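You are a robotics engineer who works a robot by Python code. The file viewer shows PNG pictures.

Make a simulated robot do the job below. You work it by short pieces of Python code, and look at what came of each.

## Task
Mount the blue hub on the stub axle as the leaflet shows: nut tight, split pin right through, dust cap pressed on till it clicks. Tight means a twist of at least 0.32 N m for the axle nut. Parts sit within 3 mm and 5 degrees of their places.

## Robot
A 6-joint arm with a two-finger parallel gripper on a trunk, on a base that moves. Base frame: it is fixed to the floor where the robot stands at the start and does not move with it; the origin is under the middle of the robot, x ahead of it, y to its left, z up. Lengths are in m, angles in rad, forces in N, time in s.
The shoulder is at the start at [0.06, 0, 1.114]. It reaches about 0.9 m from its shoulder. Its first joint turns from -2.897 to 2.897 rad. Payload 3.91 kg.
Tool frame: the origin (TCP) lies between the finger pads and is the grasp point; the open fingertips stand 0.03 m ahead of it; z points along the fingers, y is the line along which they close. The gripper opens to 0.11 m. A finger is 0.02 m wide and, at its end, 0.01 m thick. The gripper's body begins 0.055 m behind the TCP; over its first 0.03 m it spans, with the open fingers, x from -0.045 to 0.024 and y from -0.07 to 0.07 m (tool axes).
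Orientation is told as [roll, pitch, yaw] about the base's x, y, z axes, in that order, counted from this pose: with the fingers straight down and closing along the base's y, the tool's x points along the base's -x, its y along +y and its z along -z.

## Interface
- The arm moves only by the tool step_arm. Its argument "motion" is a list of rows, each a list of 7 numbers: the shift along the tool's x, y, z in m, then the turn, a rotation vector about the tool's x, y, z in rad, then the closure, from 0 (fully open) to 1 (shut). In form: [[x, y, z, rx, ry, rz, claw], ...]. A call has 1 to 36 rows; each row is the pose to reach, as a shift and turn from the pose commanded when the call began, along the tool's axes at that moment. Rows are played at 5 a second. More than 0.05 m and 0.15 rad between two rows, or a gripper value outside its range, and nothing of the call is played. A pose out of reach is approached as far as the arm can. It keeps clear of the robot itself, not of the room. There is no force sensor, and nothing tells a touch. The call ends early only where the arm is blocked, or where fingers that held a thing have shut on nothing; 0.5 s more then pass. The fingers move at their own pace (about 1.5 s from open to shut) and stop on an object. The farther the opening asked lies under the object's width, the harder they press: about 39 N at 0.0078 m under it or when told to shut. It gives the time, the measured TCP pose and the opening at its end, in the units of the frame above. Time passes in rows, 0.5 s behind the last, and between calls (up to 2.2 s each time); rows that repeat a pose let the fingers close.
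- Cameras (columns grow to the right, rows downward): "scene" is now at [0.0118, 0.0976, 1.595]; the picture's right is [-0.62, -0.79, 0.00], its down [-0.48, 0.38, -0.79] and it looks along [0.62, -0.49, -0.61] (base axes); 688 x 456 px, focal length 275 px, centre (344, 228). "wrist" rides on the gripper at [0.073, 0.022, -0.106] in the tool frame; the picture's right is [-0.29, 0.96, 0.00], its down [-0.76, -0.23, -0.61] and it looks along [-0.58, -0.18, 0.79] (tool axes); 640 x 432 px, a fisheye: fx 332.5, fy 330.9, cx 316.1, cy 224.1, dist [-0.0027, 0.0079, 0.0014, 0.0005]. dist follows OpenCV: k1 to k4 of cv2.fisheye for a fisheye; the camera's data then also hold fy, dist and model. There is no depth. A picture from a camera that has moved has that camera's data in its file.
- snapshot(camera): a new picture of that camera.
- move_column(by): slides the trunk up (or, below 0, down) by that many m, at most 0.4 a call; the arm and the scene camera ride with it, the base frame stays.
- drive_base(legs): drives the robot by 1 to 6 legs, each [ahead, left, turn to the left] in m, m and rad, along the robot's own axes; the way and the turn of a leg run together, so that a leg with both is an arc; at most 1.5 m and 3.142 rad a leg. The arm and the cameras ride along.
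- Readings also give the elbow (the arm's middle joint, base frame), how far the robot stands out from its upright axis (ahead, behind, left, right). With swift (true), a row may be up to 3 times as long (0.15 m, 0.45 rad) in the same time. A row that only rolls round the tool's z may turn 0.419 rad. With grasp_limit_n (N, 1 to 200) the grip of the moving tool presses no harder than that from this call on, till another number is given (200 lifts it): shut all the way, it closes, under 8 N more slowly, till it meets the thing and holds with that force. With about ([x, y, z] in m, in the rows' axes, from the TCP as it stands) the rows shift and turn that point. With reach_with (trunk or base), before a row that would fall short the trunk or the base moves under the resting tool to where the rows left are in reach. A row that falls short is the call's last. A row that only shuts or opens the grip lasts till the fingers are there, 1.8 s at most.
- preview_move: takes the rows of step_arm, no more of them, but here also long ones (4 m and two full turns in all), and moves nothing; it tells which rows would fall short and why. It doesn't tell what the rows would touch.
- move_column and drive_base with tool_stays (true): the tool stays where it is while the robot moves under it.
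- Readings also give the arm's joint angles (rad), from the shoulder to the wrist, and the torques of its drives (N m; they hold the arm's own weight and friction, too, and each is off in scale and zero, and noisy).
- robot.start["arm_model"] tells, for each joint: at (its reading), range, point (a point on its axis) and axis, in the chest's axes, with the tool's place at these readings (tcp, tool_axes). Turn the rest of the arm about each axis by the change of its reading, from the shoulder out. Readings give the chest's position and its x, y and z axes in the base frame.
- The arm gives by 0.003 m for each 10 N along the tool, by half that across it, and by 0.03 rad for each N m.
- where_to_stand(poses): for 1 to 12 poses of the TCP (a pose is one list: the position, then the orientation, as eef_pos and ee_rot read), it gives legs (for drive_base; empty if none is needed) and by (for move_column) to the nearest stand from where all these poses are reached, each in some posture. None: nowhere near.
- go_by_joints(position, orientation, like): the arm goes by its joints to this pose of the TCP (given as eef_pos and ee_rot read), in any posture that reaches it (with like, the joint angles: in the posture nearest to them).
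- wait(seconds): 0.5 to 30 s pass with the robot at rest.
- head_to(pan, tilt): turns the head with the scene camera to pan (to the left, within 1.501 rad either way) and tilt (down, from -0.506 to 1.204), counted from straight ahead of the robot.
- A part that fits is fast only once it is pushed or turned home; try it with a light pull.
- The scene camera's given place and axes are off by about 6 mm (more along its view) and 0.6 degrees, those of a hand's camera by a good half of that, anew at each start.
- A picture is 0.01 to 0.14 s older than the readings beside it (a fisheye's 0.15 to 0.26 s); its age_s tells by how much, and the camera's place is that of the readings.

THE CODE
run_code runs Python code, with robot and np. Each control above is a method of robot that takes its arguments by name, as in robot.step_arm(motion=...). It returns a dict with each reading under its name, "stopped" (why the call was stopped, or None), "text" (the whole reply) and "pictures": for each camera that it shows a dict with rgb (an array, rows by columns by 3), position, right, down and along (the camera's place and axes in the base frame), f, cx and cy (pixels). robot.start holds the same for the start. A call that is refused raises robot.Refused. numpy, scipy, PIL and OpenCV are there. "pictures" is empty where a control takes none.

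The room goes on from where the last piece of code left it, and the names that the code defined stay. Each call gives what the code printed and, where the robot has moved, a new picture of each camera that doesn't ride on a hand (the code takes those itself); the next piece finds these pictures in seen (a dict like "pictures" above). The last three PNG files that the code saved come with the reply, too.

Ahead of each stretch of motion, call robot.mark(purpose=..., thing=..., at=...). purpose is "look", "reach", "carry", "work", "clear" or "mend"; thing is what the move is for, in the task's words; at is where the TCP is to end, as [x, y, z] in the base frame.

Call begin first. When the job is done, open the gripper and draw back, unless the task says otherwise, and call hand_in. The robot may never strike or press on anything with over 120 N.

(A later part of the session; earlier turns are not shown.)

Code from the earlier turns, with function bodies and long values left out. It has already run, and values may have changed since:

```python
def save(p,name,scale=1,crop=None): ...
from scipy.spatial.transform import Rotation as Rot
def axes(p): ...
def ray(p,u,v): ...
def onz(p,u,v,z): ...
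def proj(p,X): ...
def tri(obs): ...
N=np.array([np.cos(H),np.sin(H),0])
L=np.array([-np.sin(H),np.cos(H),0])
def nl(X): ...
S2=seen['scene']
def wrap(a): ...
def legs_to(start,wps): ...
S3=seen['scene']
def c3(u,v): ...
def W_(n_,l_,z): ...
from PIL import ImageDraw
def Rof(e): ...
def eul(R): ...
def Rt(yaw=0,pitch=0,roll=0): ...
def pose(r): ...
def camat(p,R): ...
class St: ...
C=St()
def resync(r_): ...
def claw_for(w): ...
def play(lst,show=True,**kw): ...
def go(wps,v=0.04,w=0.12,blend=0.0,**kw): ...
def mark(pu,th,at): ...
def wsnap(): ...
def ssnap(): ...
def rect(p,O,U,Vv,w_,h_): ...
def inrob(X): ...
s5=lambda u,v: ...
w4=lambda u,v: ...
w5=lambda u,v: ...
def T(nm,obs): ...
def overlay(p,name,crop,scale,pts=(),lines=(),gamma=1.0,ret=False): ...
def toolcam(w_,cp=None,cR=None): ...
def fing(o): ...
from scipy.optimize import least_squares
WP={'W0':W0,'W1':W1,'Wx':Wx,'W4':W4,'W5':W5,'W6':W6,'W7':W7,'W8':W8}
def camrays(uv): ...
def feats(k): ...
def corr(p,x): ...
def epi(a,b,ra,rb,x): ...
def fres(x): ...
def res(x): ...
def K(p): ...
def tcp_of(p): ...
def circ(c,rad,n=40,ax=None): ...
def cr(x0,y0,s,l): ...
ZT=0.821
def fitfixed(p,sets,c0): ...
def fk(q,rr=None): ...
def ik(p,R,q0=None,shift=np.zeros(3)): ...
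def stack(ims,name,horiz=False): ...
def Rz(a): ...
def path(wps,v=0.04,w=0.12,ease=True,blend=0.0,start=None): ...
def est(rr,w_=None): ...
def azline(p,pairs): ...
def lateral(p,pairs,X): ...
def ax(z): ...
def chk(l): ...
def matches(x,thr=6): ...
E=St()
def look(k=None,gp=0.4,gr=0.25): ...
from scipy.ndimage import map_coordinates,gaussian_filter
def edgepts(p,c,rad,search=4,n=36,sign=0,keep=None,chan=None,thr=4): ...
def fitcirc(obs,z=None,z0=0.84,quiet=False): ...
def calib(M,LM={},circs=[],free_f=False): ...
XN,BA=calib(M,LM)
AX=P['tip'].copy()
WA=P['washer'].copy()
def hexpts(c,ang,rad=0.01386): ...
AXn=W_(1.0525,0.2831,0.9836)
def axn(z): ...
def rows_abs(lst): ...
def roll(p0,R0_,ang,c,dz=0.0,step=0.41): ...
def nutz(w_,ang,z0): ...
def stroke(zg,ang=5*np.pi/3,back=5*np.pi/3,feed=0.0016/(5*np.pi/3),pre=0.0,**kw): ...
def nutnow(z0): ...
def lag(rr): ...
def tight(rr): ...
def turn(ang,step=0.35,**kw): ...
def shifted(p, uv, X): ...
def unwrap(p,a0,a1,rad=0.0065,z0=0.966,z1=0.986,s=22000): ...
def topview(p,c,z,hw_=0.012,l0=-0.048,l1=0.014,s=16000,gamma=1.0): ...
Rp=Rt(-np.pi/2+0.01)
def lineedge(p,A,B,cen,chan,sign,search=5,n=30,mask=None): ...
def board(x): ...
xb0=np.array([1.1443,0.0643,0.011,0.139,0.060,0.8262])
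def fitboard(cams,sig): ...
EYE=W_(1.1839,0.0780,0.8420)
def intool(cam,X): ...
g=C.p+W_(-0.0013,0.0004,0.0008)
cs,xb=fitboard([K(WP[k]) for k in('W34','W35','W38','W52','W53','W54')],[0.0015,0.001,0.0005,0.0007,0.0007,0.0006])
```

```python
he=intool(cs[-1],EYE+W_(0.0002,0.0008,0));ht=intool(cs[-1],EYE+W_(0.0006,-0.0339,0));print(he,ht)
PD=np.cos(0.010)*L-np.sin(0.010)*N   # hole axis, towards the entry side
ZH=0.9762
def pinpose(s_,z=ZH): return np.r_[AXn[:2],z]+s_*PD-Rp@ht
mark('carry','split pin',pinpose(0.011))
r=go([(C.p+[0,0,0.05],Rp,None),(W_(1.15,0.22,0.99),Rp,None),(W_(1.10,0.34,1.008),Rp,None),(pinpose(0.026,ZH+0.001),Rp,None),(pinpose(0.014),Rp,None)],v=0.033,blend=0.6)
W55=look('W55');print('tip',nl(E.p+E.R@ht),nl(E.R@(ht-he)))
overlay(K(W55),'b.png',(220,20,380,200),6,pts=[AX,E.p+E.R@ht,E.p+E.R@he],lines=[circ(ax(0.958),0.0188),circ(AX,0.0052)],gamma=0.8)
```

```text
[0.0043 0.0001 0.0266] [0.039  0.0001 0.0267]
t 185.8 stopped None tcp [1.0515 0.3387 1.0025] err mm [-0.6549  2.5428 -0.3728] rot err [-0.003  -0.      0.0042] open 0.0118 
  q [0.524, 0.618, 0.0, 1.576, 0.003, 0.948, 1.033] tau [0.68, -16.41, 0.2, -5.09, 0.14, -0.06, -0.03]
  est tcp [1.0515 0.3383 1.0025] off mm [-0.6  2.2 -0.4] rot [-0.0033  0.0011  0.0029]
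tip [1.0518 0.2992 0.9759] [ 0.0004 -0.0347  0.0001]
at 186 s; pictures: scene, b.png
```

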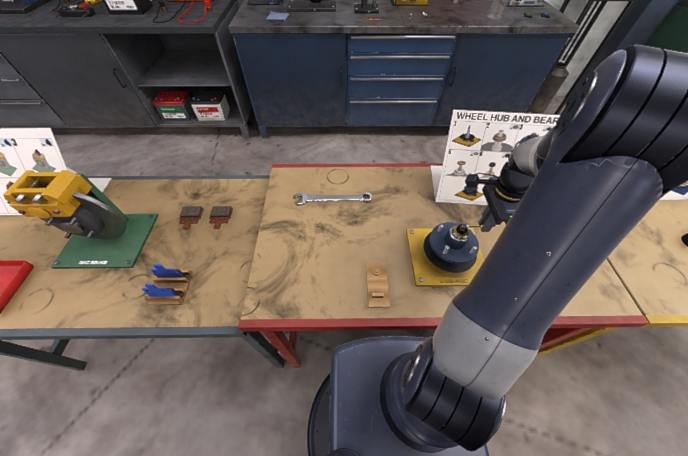

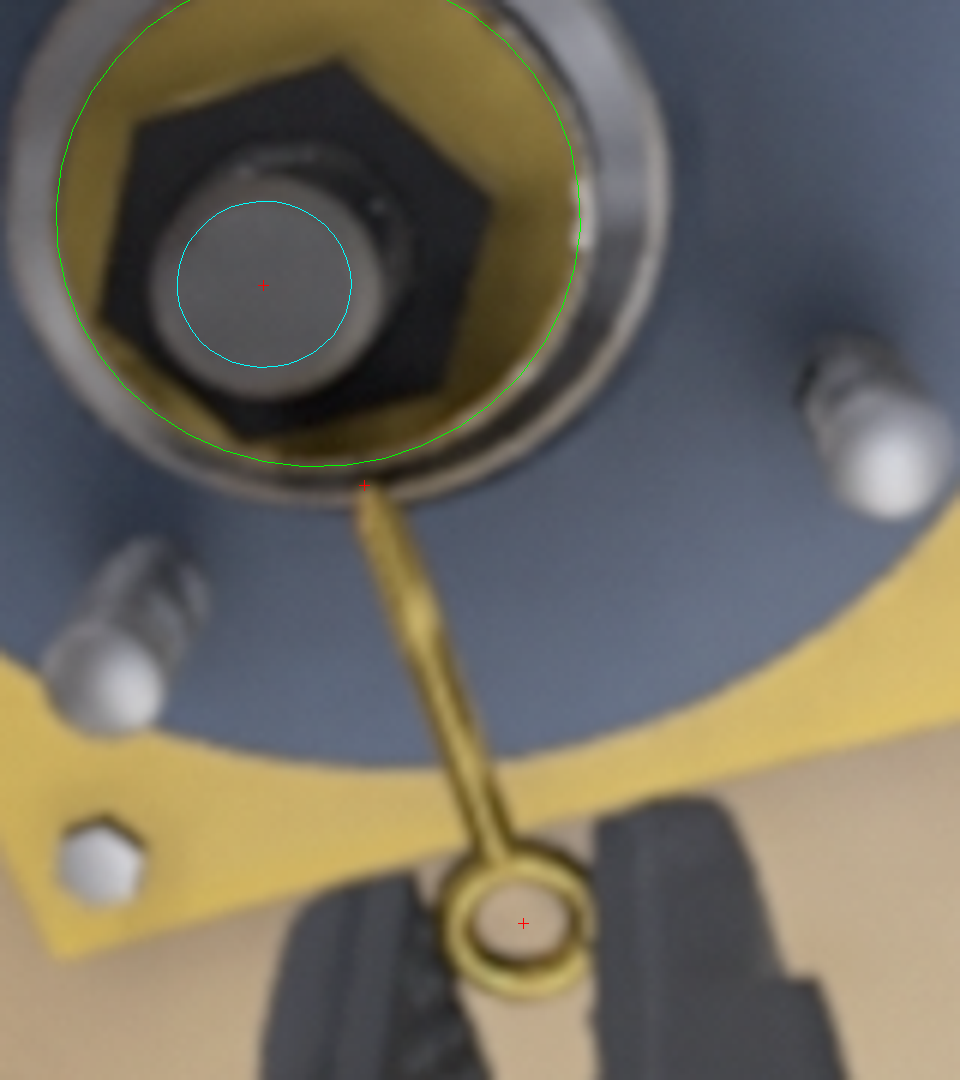

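```python
def pinview(w_,ret=True):
    p=K(w_);ctop=ax(0.9818)
    c,rad=fitcirc([(p,edgepts(p,ctop,0.0068,search=3.5,sign=-1,n=48,thr=2))],z=0.9818)
    q=dict(p);q['position']=p['position']+(ctop-c)
    s_=20000;hw_=0.014;l0=-0.026;l1=0.056
    im=topview(q,AX,ZH,hw_,l0,l1,s_,0.75);d=ImageDraw.Draw(im)
    f=lambda X:(((X-AX)@L-l0)*s_,((X-AX)@N+hw_)*s_)
    for o_ in(-0.0022,0.0022): d.line([f(AX-0.03*PD+o_*N),f(AX+0.06*PD+o_*N)],fill='cyan')
    d.line([f(X) for X in circ(AX,0.0068)],fill='lime')
    print('tip rel axle',nl(E.p+E.R@ht+(ctop-c)-ax(ZH))*1000,'eye',nl(E.p+E.R@he+(ctop-c)-ax(ZH))*1000)
    return im
pinview(W55).save('a.png')
```

```text
circle [1.0525 0.2837 0.9818] dia 0.014 n 48 med res 0.05
tip rel axle [-0.6427 15.5306 -0.2545] eye [-1.0746 50.2302 -0.3067]
at 186 s; pictures: a.png
```

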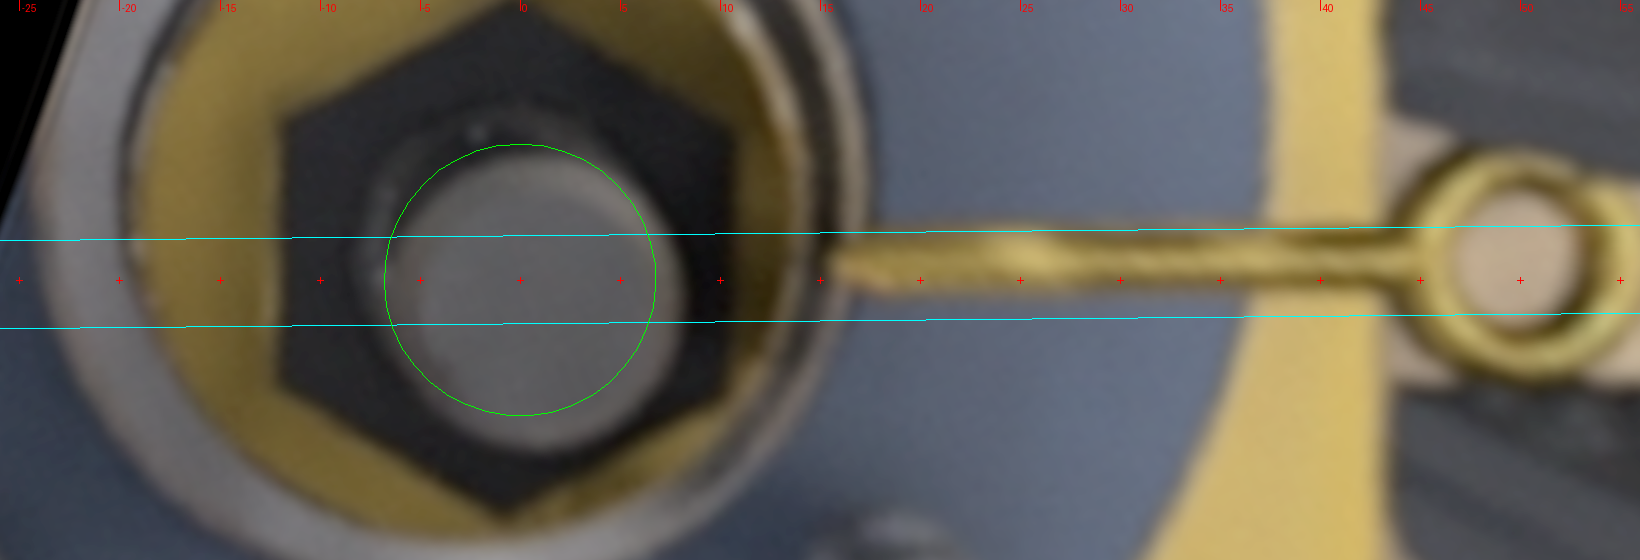

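```python
mark('work','split pin',pinpose(-0.021))
b=C.p.copy()
r=play([(b+0.0006*N-s_*PD+[0,0,0.0002],C.R,1.0) for s_ in(0.004,0.0072,0.0075)])
W56=look('W56',0,0);pinview(W56).save('a.png')
```

```text
t 186.5 stopped None tcp [1.0517 0.33   1.003 ] err mm [-0.7963  0.4917  0.0809] rot err [-0.0022  0.0007  0.0005] open 0.0118 
  q [0.51, 0.606, 0.0, 1.593, 0.003, 0.944, 1.049] tau [0.14, -15.89, 0.19, -5.27, 0.12, 0.09, 0.0]
  est tcp [1.0525 0.3301 1.0035] off mm [-0.1  0.6  0.5] rot [-0.0023  0.0005  0.0011]
circle [1.0514 0.283  0.9818] dia 0.0138 n 48 med res 0.09
tip rel axle [1.355  7.996  0.7065] eye [ 0.961  42.696   0.6616]
at 187 s; pictures: scene, a.png
```

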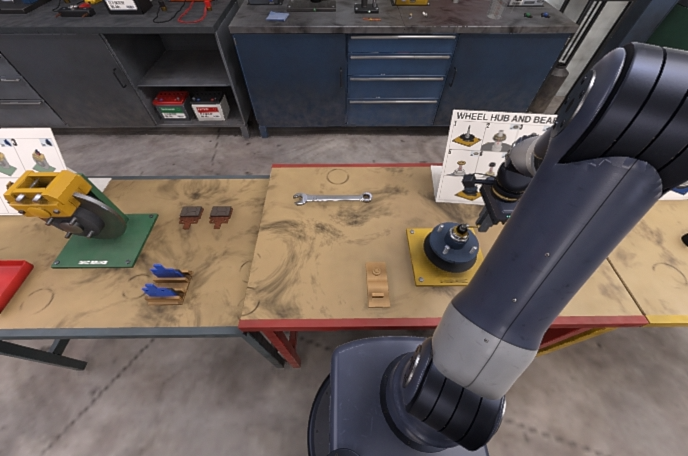

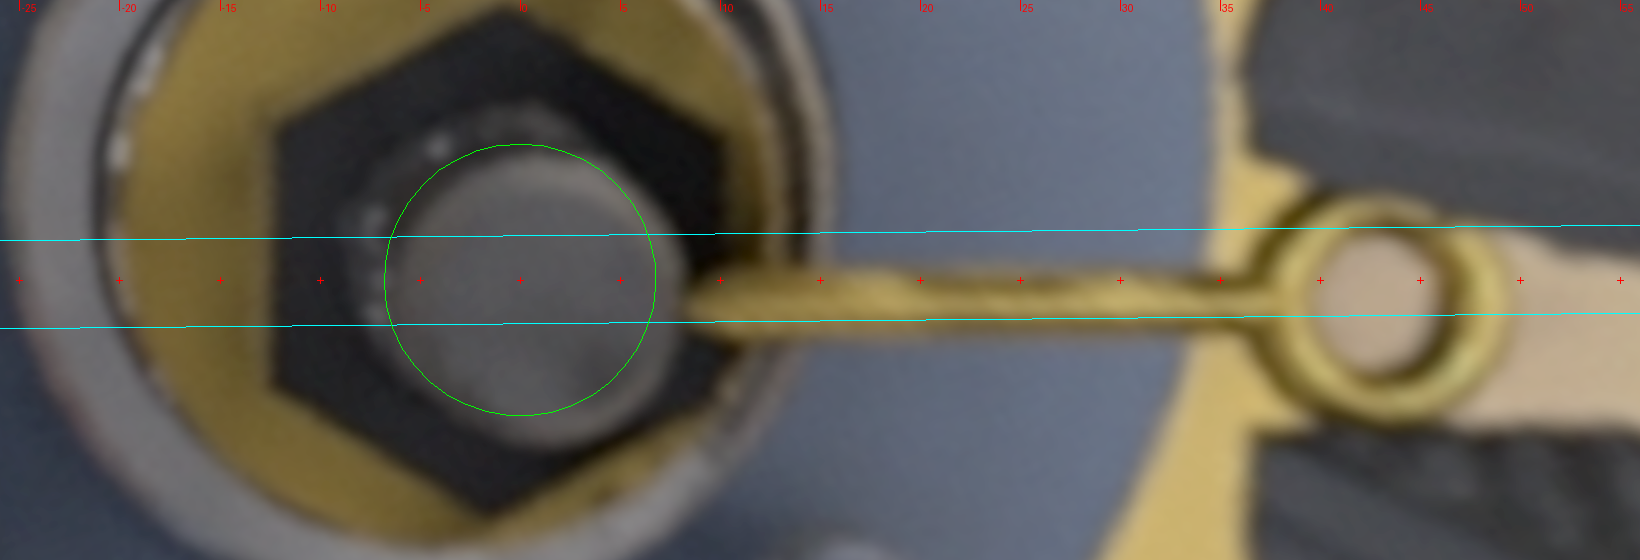

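```python
b=C.p.copy()
r=play([(b-0.0009*N-s_*PD+[0,0,-0.0002],C.R,1.0) for s_ in(0.0004,0.0005)])
W57=look('W57',0,0);pinview(W57).save('a.png')
```

```text
t 187.2 stopped None tcp [1.0529 0.3291 1.0037] err mm [1.2474 0.137  0.9809] rot err [-0.0032  0.0007  0.0025] open 0.0118 
  q [0.506, 0.607, 0.0, 1.592, 0.003, 0.944, 1.051] tau [0.01, -15.34, 0.18, -5.6, 0.09, -0.03, 0.04]
  est tcp [1.0521 0.3288 1.0032] off mm [ 0.5 -0.2  0.5] rot [-0.0028  0.      0.0025]
circle [1.0519 0.2837 0.9818] dia 0.0138 n 47 med res 0.04
tip rel axle [0.6433 6.0177 0.51  ] eye [ 0.2022 40.7172  0.4469]
at 187 s; pictures: scene, a.png
```

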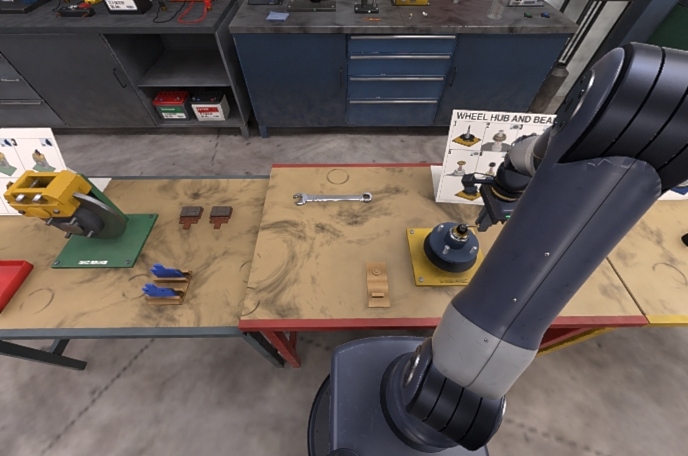

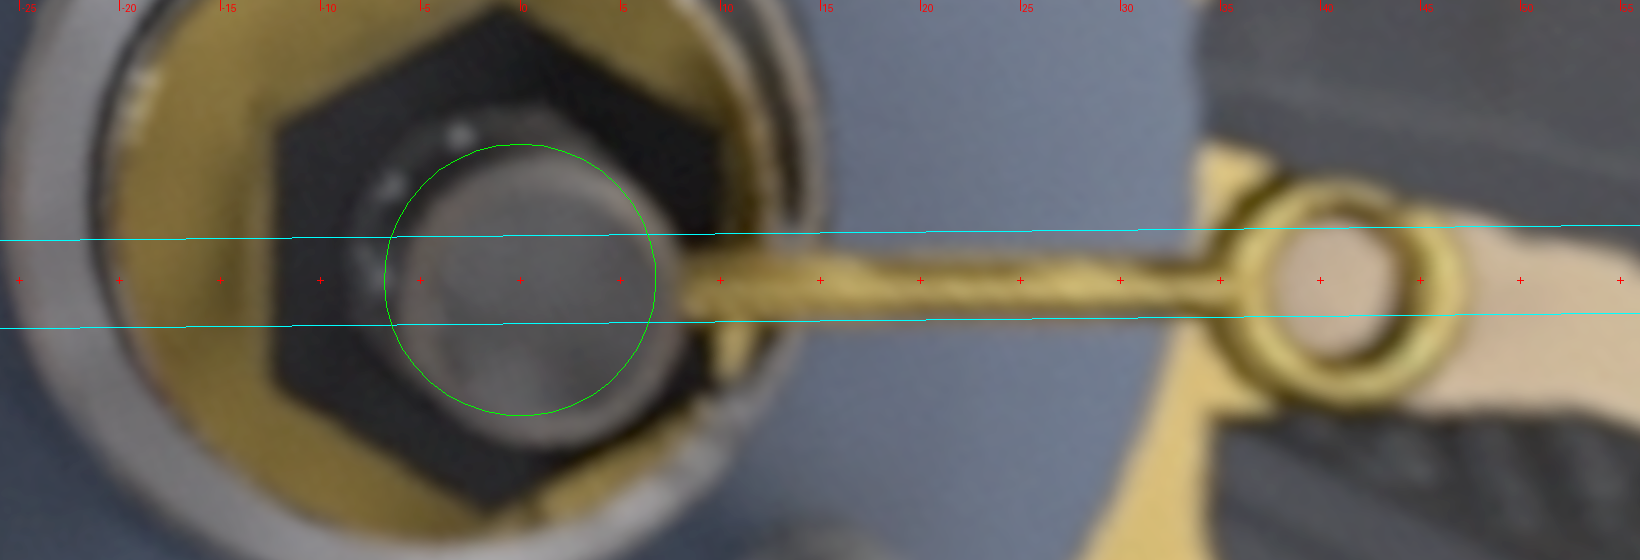

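```python
b=C.p.copy()
r=play([(b-0.0004*N-s_*PD+[0,0,-0.0002],C.R,1.0) for s_ in(0.0012,0.0025,0.0038,0.004)])
W58=look('W58',0,0);pinview(W58).save('a.png')
```

```text
t 188.3 stopped None tcp [1.052  0.325  1.0033] err mm [0.6997 0.0153 0.7809] rot err [-0.0012  0.0007  0.0025] open 0.0118 
  q [0.497, 0.602, 0.0, 1.602, 0.002, 0.939, 1.061] tau [0.87, -15.88, 0.21, -6.09, 0.09, 0.03, -0.02]
  est tcp [1.0526 0.3245 1.0033] off mm [ 1.3 -0.5  0.7] rot [-0.0016  0.0005  0.002 ]
circle [1.0526 0.2837 0.9818] dia 0.0139 n 45 med res 0.05
tip rel axle [0.3263 1.6383 0.4784] eye [-0.0994 36.338   0.4589]
at 188 s; pictures: scene, a.png
```

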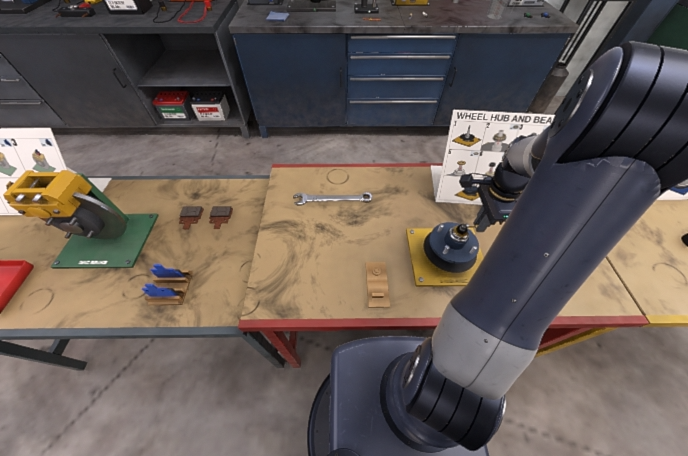

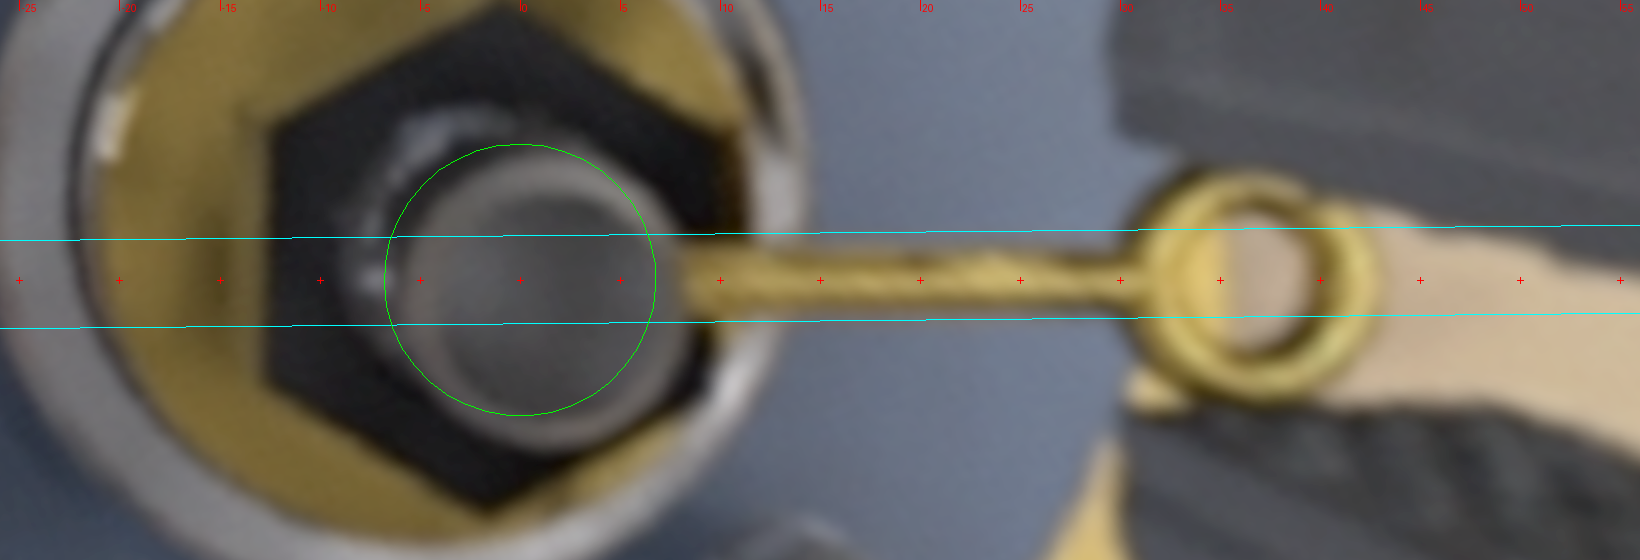

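```python
b=C.p.copy()
r=play([(b-0.0002*N-s_*PD,C.R,1.0) for s_ in(0.002,0.005,0.009,0.013,0.017,0.0198,0.02)])
W59=look('W59',0,0);pinview(W59).save('a.png')
```

```text
t 189.9 stopped None tcp [1.0512 0.3049 1.0037] err mm [-0.1234 -0.1275  1.1809] rot err [-0.0012 -0.0003  0.0005] open 0.0118 
  q [0.459, 0.583, 0.0, 1.634, 0.002, 0.925, 1.1] tau [-0.19, -16.34, 0.19, -5.09, 0.23, 0.23, -0.01]
  est tcp [1.0522 0.3055 1.0032] off mm [0.9 0.5 0.7] rot [-0.0013  0.0005  0.001 ]
circle [1.0519 0.2822 0.9818] dia 0.0136 n 42 med res 0.13
tip rel axle [  0.5966 -15.8494   0.4537] eye [ 0.2059 18.8507  0.4441]
at 190 s; pictures: scene, a.png
```

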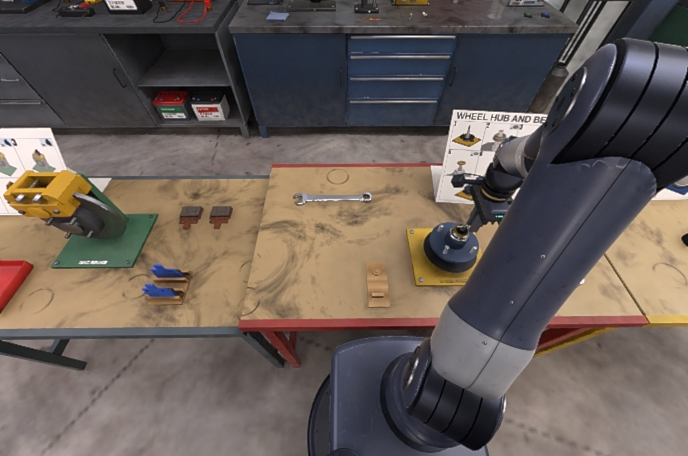

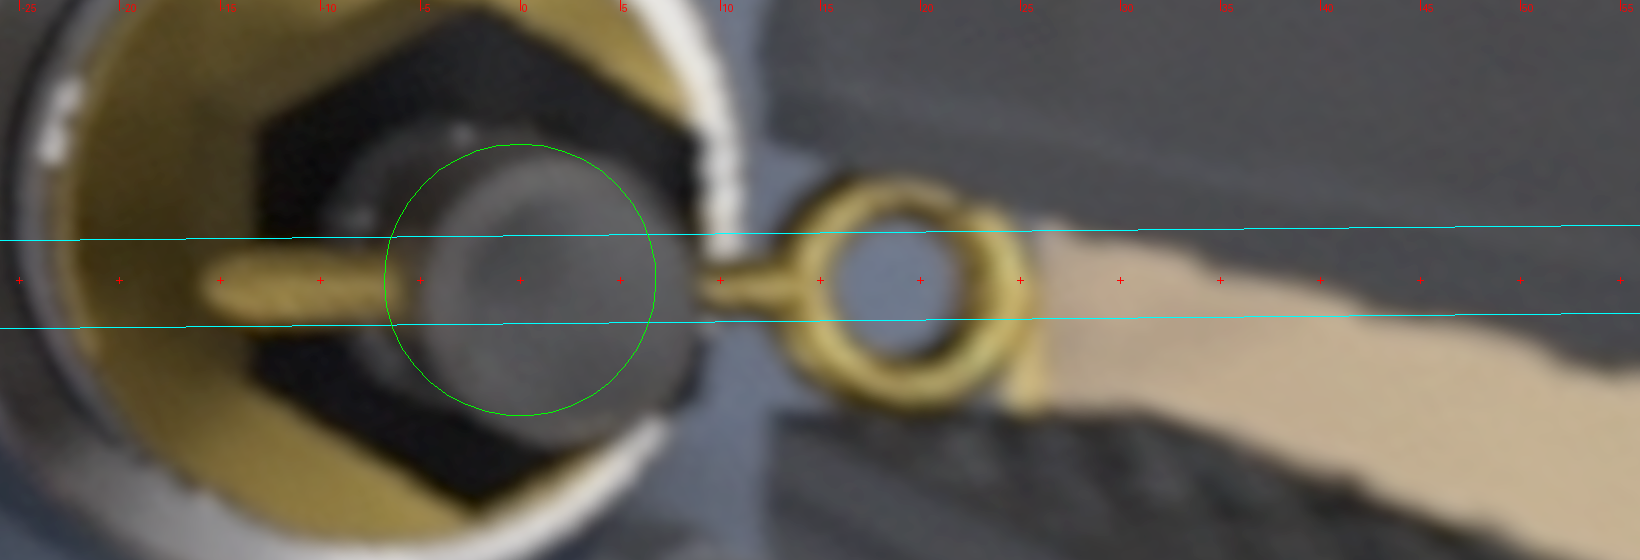

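```python
b=C.p.copy()
r=play([(b-0.0002*N-s_*PD,C.R,1.0) for s_ in(0.002,0.004,0.0055,0.0058)])
W60=look('W60',0,0);pinview(W60).save('a.png')
```

```text
t 190.7 stopped None tcp [1.052  0.2995 1.0025] err mm [ 0.8716  0.3017 -0.0191] rot err [ 0.0008 -0.0013  0.0015] open 0.0118 
  q [0.445, 0.579, 0.0, 1.639, 0.0, 0.923, 1.115] tau [-0.98, -15.93, 0.21, -5.57, 0.58, 0.02, 0.0]
  est tcp [1.052  0.2995 1.003 ] off mm [0.9 0.3 0.5] rot [ 0.0004 -0.0005  0.0011]
circle [1.0525 0.2827 0.9818] dia 0.013 n 47 med res 0.19
tip rel axle [ -0.1445 -22.2124   0.1209] eye [-0.5373 12.4876  0.1677]
at 191 s; pictures: scene, a.png
```

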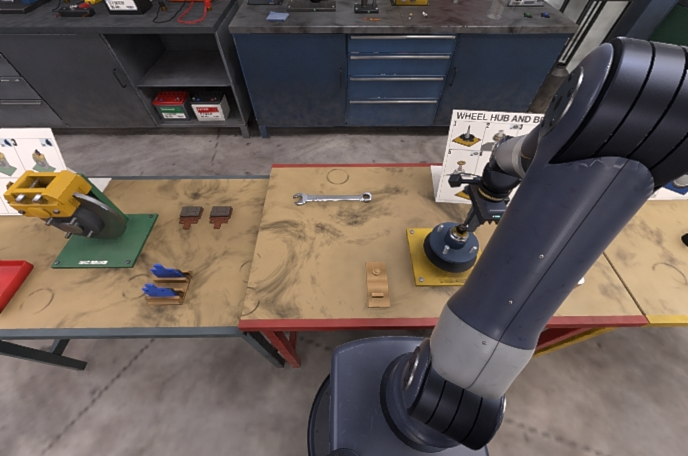

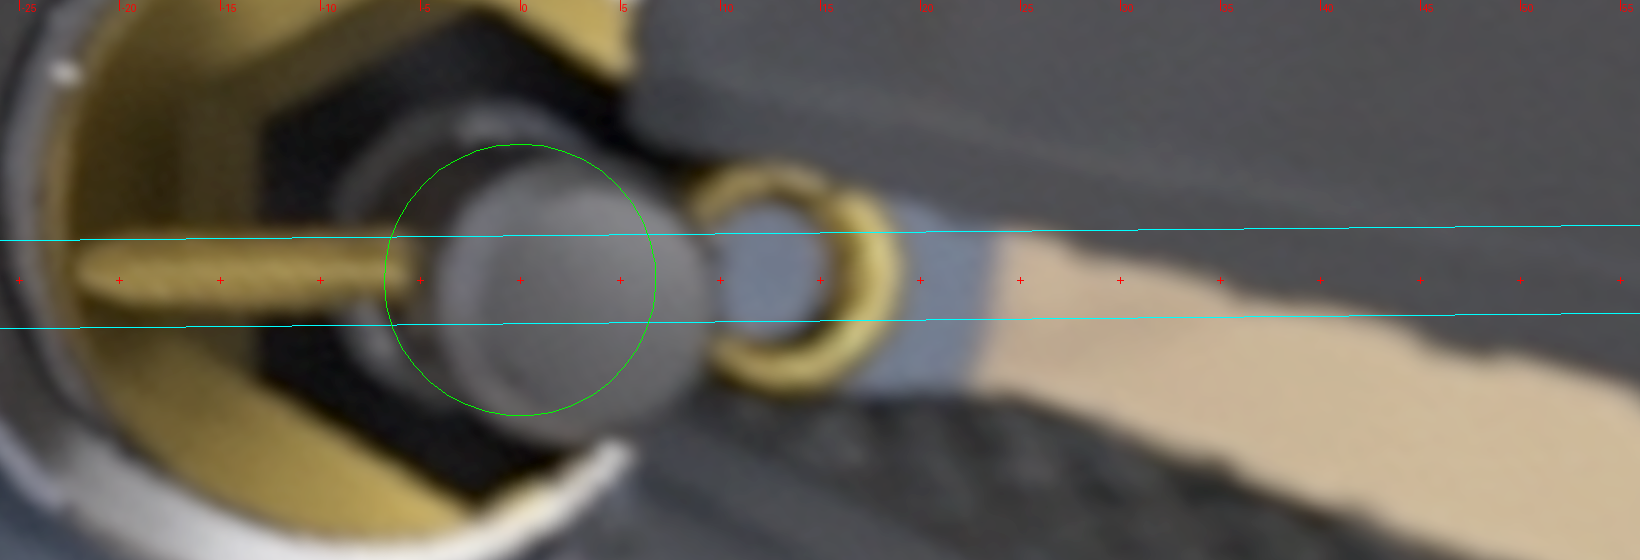

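```python
b=C.p.copy()
r=play([(b-s_*PD,C.R,1.0) for s_ in(0.0008,0.0012)])
W61=look(None,0,0);a=pinview(W61)
r=play([(b+s_*PD,C.R,1.0) for s_ in(0.0003,0.0011)])
W62=look(None,0,0);stack([a,pinview(W62)],'a.png')
```

```text
t 191.3 stopped None tcp [1.0519 0.2994 1.0025] err mm [ 0.7844  1.4357 -0.0191] rot err [ 0.0028 -0.0012  0.0015] open 0.0118 
  q [0.443, 0.579, 0.0, 1.641, -0.003, 0.922, 1.119] tau [-2.0, -14.01, 0.2, -4.8, 1.08, 0.04, -0.02]
  est tcp [1.052  0.2995 1.003 ] off mm [0.8 1.5 0.5] rot [ 0.0027 -0.0009  0.0016]
circle [1.0525 0.2828 0.9818] dia 0.0129 n 48 med res 0.18
tip rel axle [ -0.1338 -22.3123   0.032 ] eye [-0.5463 12.3874  0.1582]
t 191.9 stopped None tcp [1.0519 0.2997 1.0022] err mm [ 0.7507 -0.6479 -0.3191] rot err [-0.0012 -0.0013  0.0015] open 0.0118 
  q [0.447, 0.581, 0.0, 1.637, 0.002, 0.925, 1.112] tau [-0.18, -14.85, 0.28, -5.78, 0.52, -0.2, 0.01]
  est tcp [1.0518 0.3001 1.0029] off mm [ 0.7 -0.2  0.4] rot [-0.002  -0.0006  0.0021]
circle [1.0524 0.2834 0.9818] dia 0.0128 n 48 med res 0.16
tip rel axle [ -0.183  -22.3284   0.1475] eye [-0.6124 12.3712  0.1109]
at 192 s; pictures: scene, a.png
```

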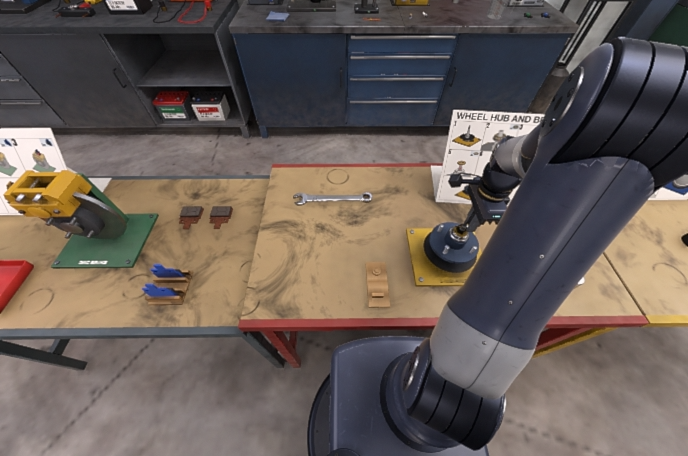

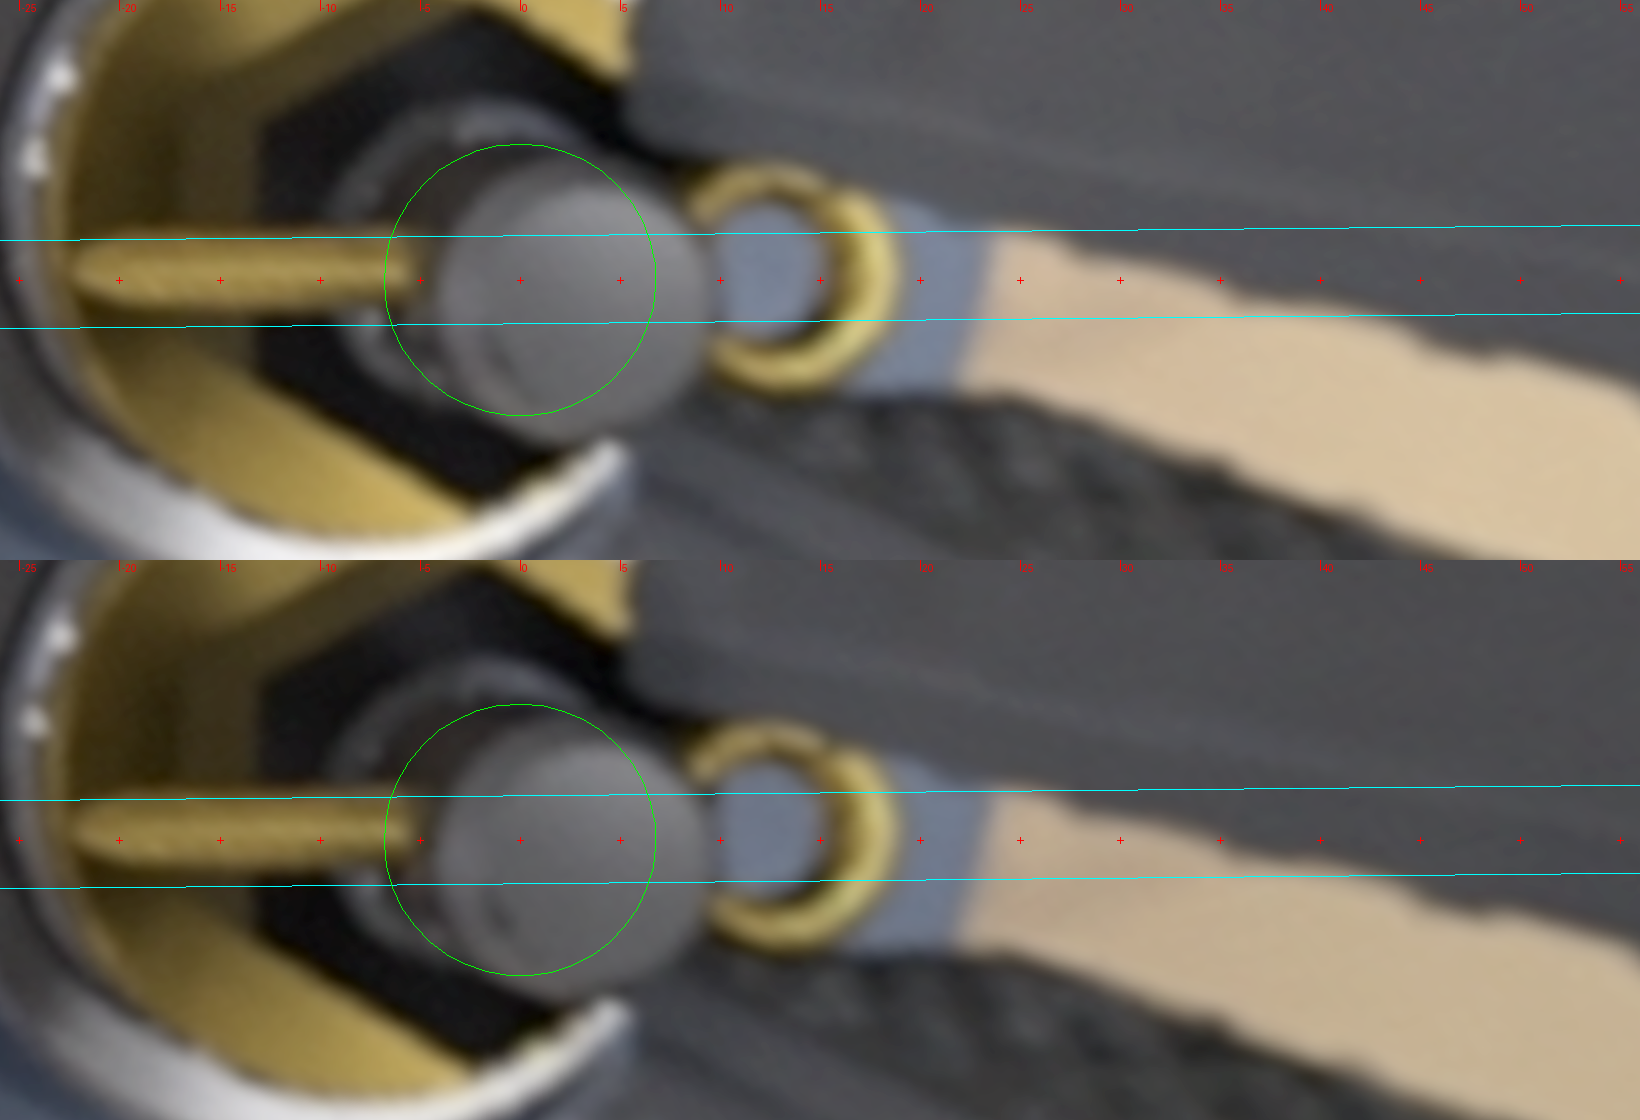

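```python
mark('clear','split pin',C.p+[0,0,0.03])
b=C.p-0.0005*PD
r=play([(b,C.R,claw_for(0.024))]+path([(b+[0,0,0.012],None,claw_for(0.03)),(b+W_(0,0.004,0.03),None,claw_for(0.05))],v=0.02,start=(b,C.R,claw_for(0.024))))
W63=look('W63')
T('cap',[(BA['W4'],100+109/4,110+526/4),(S3,*c3(669,652)),(S2,494,270)])
cc,rc=fitcirc([(BA['W26'],cr(0,0,2.4,[(692,635),(705,603),(735,586),(768,581),(805,588),(832,605),(844,635)]))],z=ZT)
Rc=Rt(-1.05)
mark('reach','dust cap',np.r_[cc[:2],0.87])
r=go([(W_(1.11,0.5,1.02),Rt(-1.2),claw_for(0.075)),(np.r_[cc[:2],0.965],Rc,claw_for(0.08)),(np.r_[cc[:2],0.935],Rc,claw_for(0.08))],v=0.036,blend=0.9)
W64=look('W64')
overlay(K(W63),'a.png',(230,40,370,170),7,pts=[AX],lines=[circ(ax(0.958),0.0188),circ(AX,0.0052)],gamma=0.8)
overlay(K(W64),'b.png',(200,50,440,230),5,lines=[circ(cc,rc),circ(cc+[0,0,0.049],rc)])
```

```text
t 193.2 stopped None tcp [1.0516 0.3034 1.032 ] err mm [ 0.4215 -0.4418 -0.5191] rot err [-0.0012  0.0047  0.0015] open 0.0498 
  q [0.456, 0.527, 0.0, 1.611, 0.005, 1.0, 1.101] tau [0.45, -14.02, 0.25, -5.7, 0.01, 0.07, 0.01]
  est tcp [1.0522 0.3035 1.0325] off mm [ 1.  -0.3  0. ] rot [-0.0015  0.0048  0.0021]
cap [1.1447 0.606  0.8685] [[-1.4, -0.5], [1.3, 0.1], [1.7, 0.6]]
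circle [1.142  0.6022 0.821 ] dia 0.0557 n 7 med res 0.1
t 196.4 stopped None tcp [1.1419 0.6044 0.9351] err mm [-0.0584  2.2018  0.1   ] rot err [ 0.0019 -0.0012 -0.0036] open 0.0806 
  q [1.028, 1.002, 0.0, 1.094, -0.002, 1.044, 0.028] tau [0.12, -22.24, 0.21, -5.6, 0.02, -0.01, 0.05]
  est tcp [1.1417 0.6032 0.9352] off mm [-0.3  1.   0.2] rot [ 0.0011 -0.0009 -0.0037]
at 196 s; pictures: scene, a.png, b.png
```

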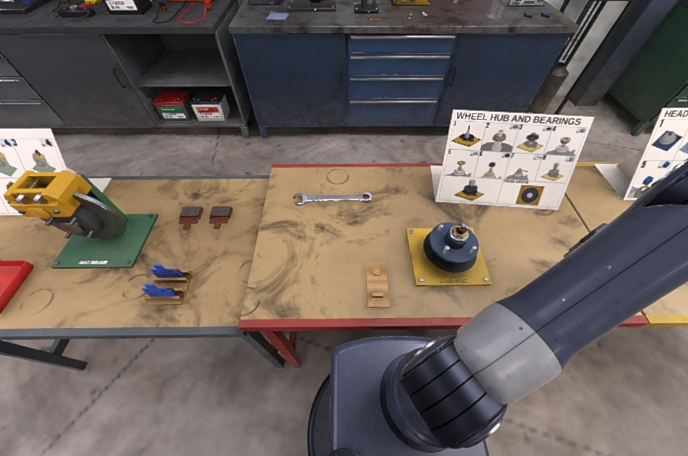

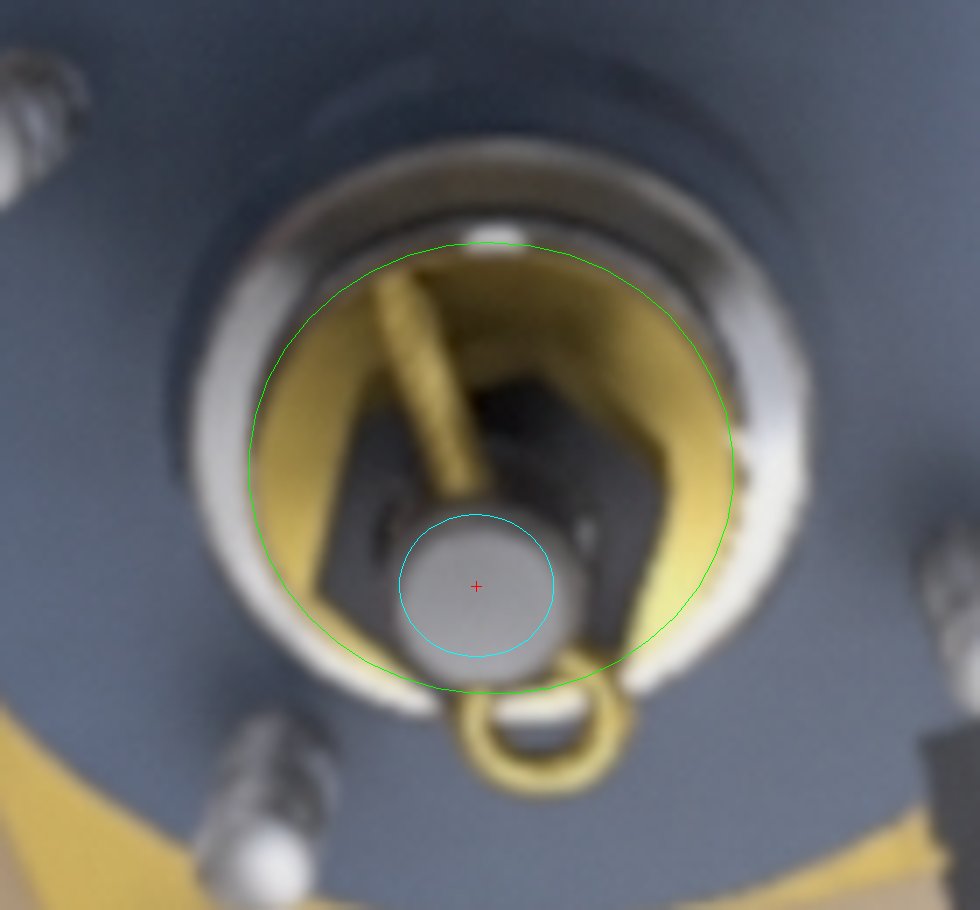

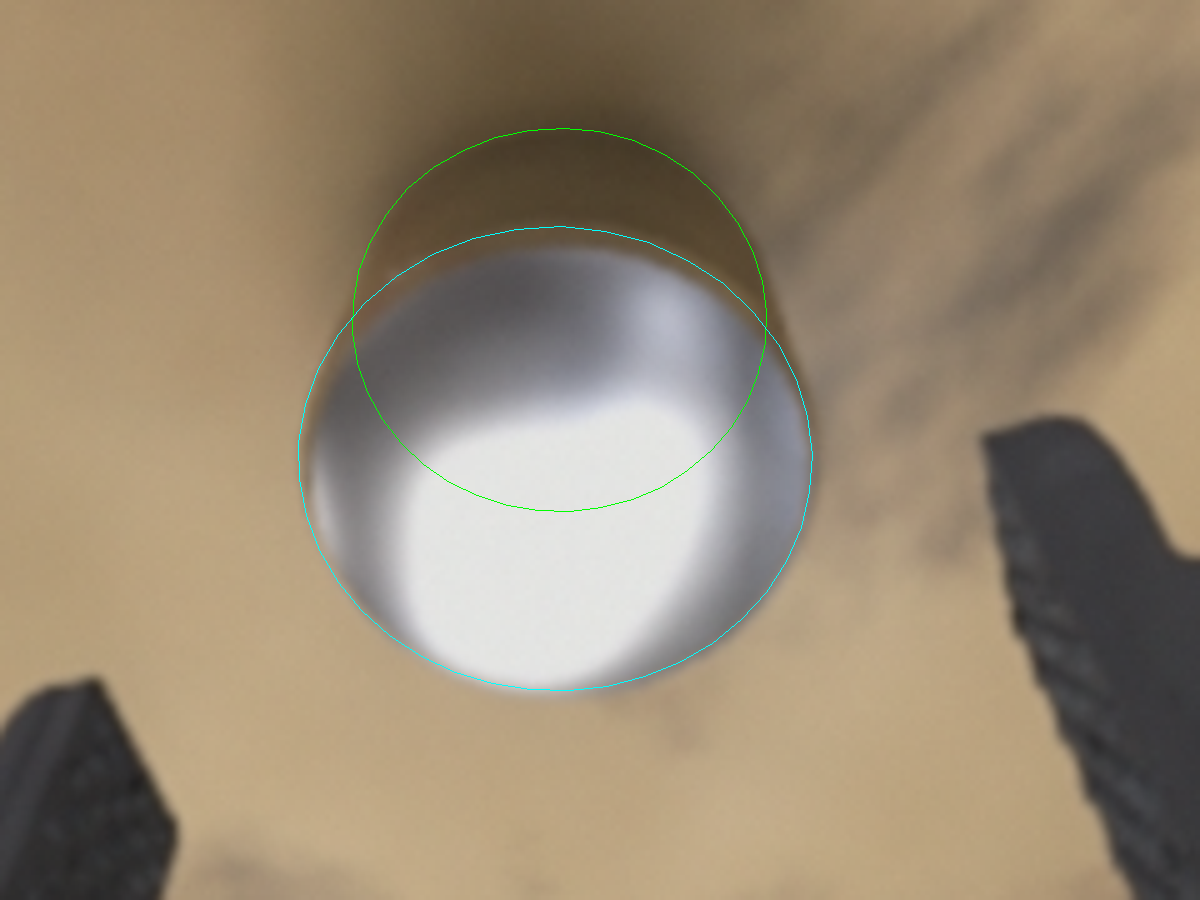

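```python
g=np.r_[cc[:2],0.866]+W_(-0.0003,0.0004,0)
r=go([(g,Rc,claw_for(0.067))],v=0.028)
W65=look('W65')
pc=K(W65);ctp=cc+[0,0,0.05]
c1,r1=fitcirc([(pc,edgepts(pc,ctp,0.027,search=7,sign=-1,chan=(-1,0,1),thr=1.5,keep=lambda u:u[1]<262))],z=0.871);print(E.R.T@(c1-E.p))
if np.linalg.norm((c1-E.p)[:2])<0.003:
    g=C.p+0.5*(cc+W_(-0.0003,0.0004,0)-E.p)*[1,1,0]
    r=play([(g,Rc,1.0)]);r=play([(g,Rc,1.0)]) if r['opening']>0.058 else r
W66=look('W66',0,0);p66,R66=E.p,E.R
stack([overlay(K(p),'',(210,90,410,290),4.5,lines=[circ(cc,rc),circ(c1,r1)],ret=True,gamma=0.7) for p in(W65,W66)],'b.png',True)
```

```text
t 197.9 stopped None tcp [1.1421 0.6021 0.8671] err mm [ 0.4512 -0.4086  1.1   ] rot err [-0.0016 -0.0032 -0.0036] open 0.0667 
  q [1.028, 1.124, 0.0, 1.093, -0.002, 0.927, 0.028] tau [0.22, -23.02, 0.19, -5.06, 0.04, 0.01, 0.01]
  est tcp [1.1429 0.602  0.8664] off mm [ 1.2 -0.6  0.4] rot [-0.0026 -0.0033 -0.0038]
circle [1.1417 0.6039 0.871 ] dia 0.0538 n 25 med res 0.1
[-0.0022  0.0001 -0.0046]
t 199.0 stopped None tcp [1.1398 0.6014 0.8677] err mm [-1.7437 -1.1647  1.5323] rot err [ 0.0021  0.0024 -0.0036] open 0.056 
  q [1.028, 1.121, 0.0, 1.098, 0.002, 0.92, 0.026] tau [0.65, -22.54, 0.18, -5.64, 0.07, 0.08, -0.03]
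  est tcp [1.1414 0.6014 0.867 ] off mm [-0.1 -1.2  0.8] rot [ 0.0008  0.0024 -0.0033]
at 199 s; pictures: scene, b.png
```

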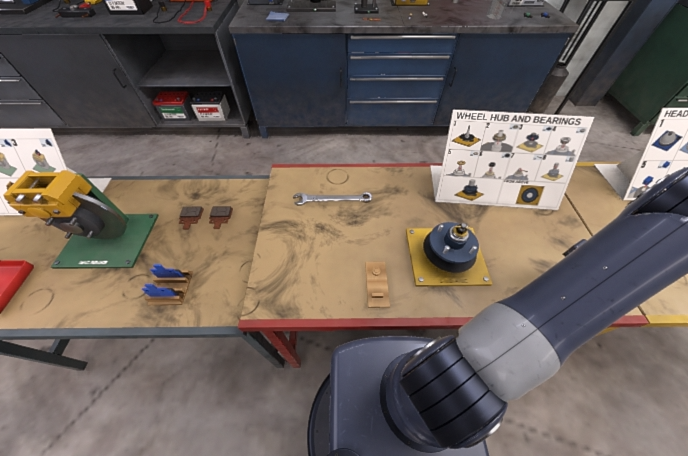

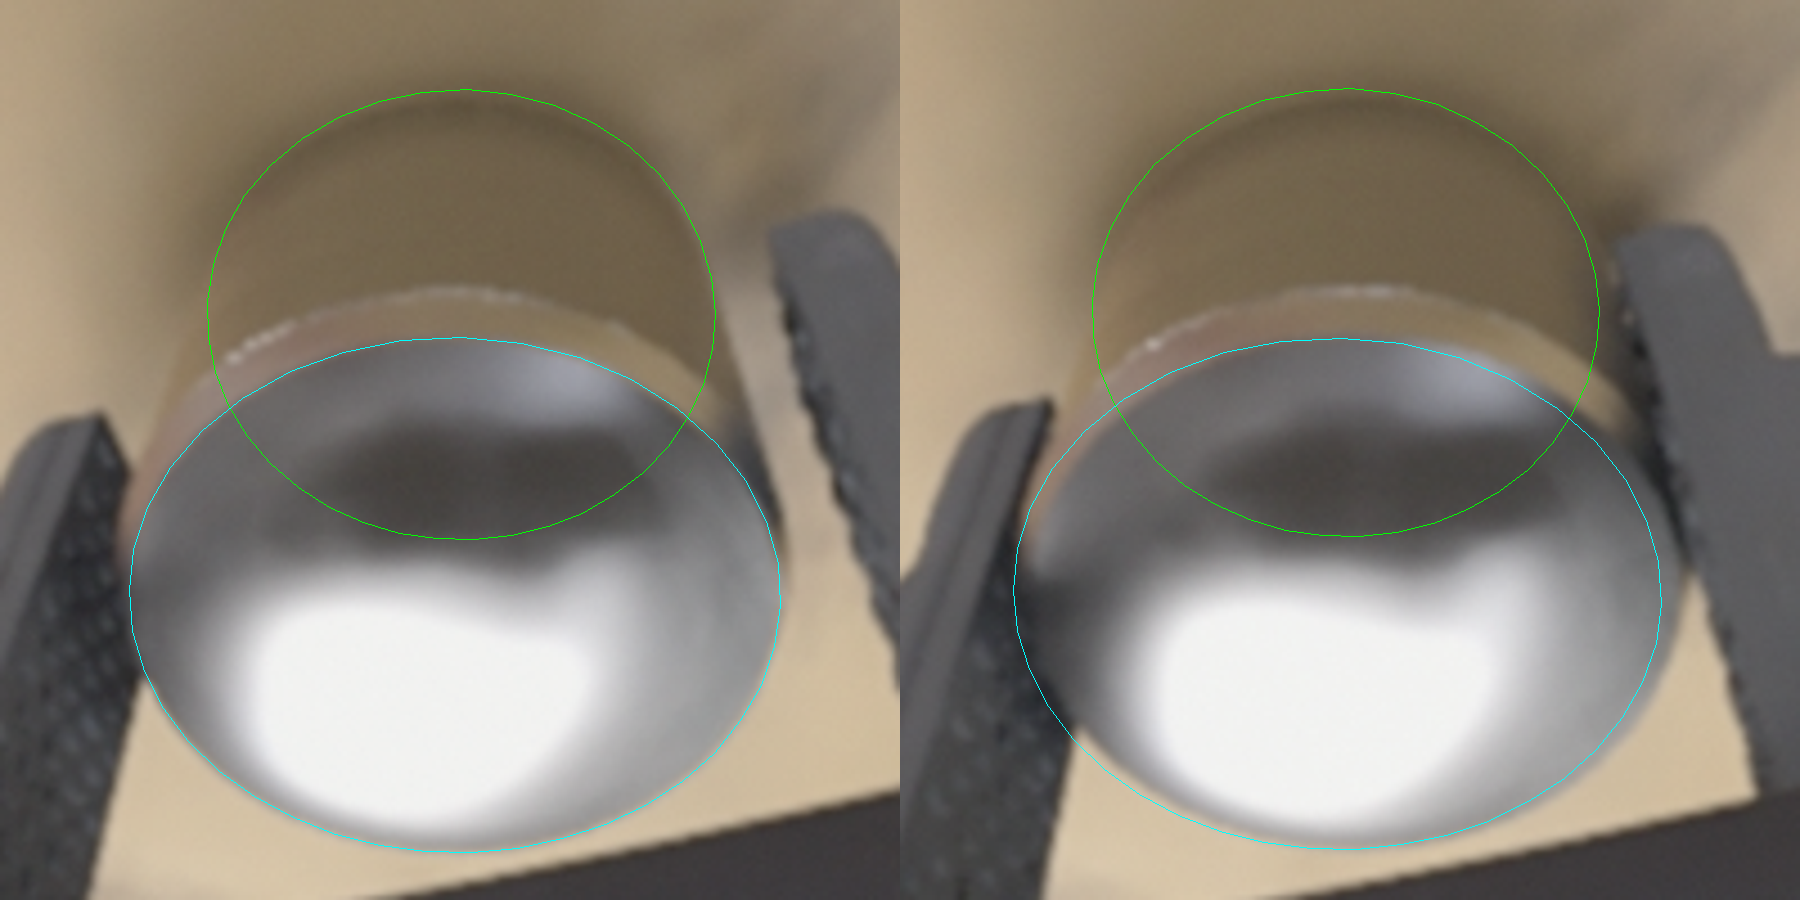

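```python
mark('carry','dust cap',axn(0.985))
r=go([(C.p+W_(-0.003,-0.01,0.06),None,None),(W_(1.095,0.43,1.035),None,None),(W_(1.057,0.3,1.05),None,None),(axn(1.036),Rc,None)],v=0.035,blend=0.6)
W67=look('W67')
hc=np.array([0,0,p66[2]-ZT]);cb_=E.p+E.R@hc
overlay(K(W67),'b.png',(210,60,410,290),5,lines=[circ(cb_,0.0285),circ(axn(0.9465),0.025),circ(axn(0.907),0.0675)],gamma=0.8)
```

```text
t 202.8 stopped None tcp [1.054  0.281  1.0367] err mm [ 1.4848 -2.068   0.7   ] rot err [ 0.0021  0.0024 -0.0036] open 0.056 
  q [0.407, 0.496, 0.0, 1.644, 0.0, 1.0, 0.648] tau [0.4, -14.15, 0.19, -5.55, 0.08, -0.06, -0.02]
  est tcp [1.0544 0.2812 1.0367] off mm [ 1.9 -1.9  0.7] rot [ 0.0002  0.0021 -0.0037]
at 203 s; pictures: scene, b.png
```

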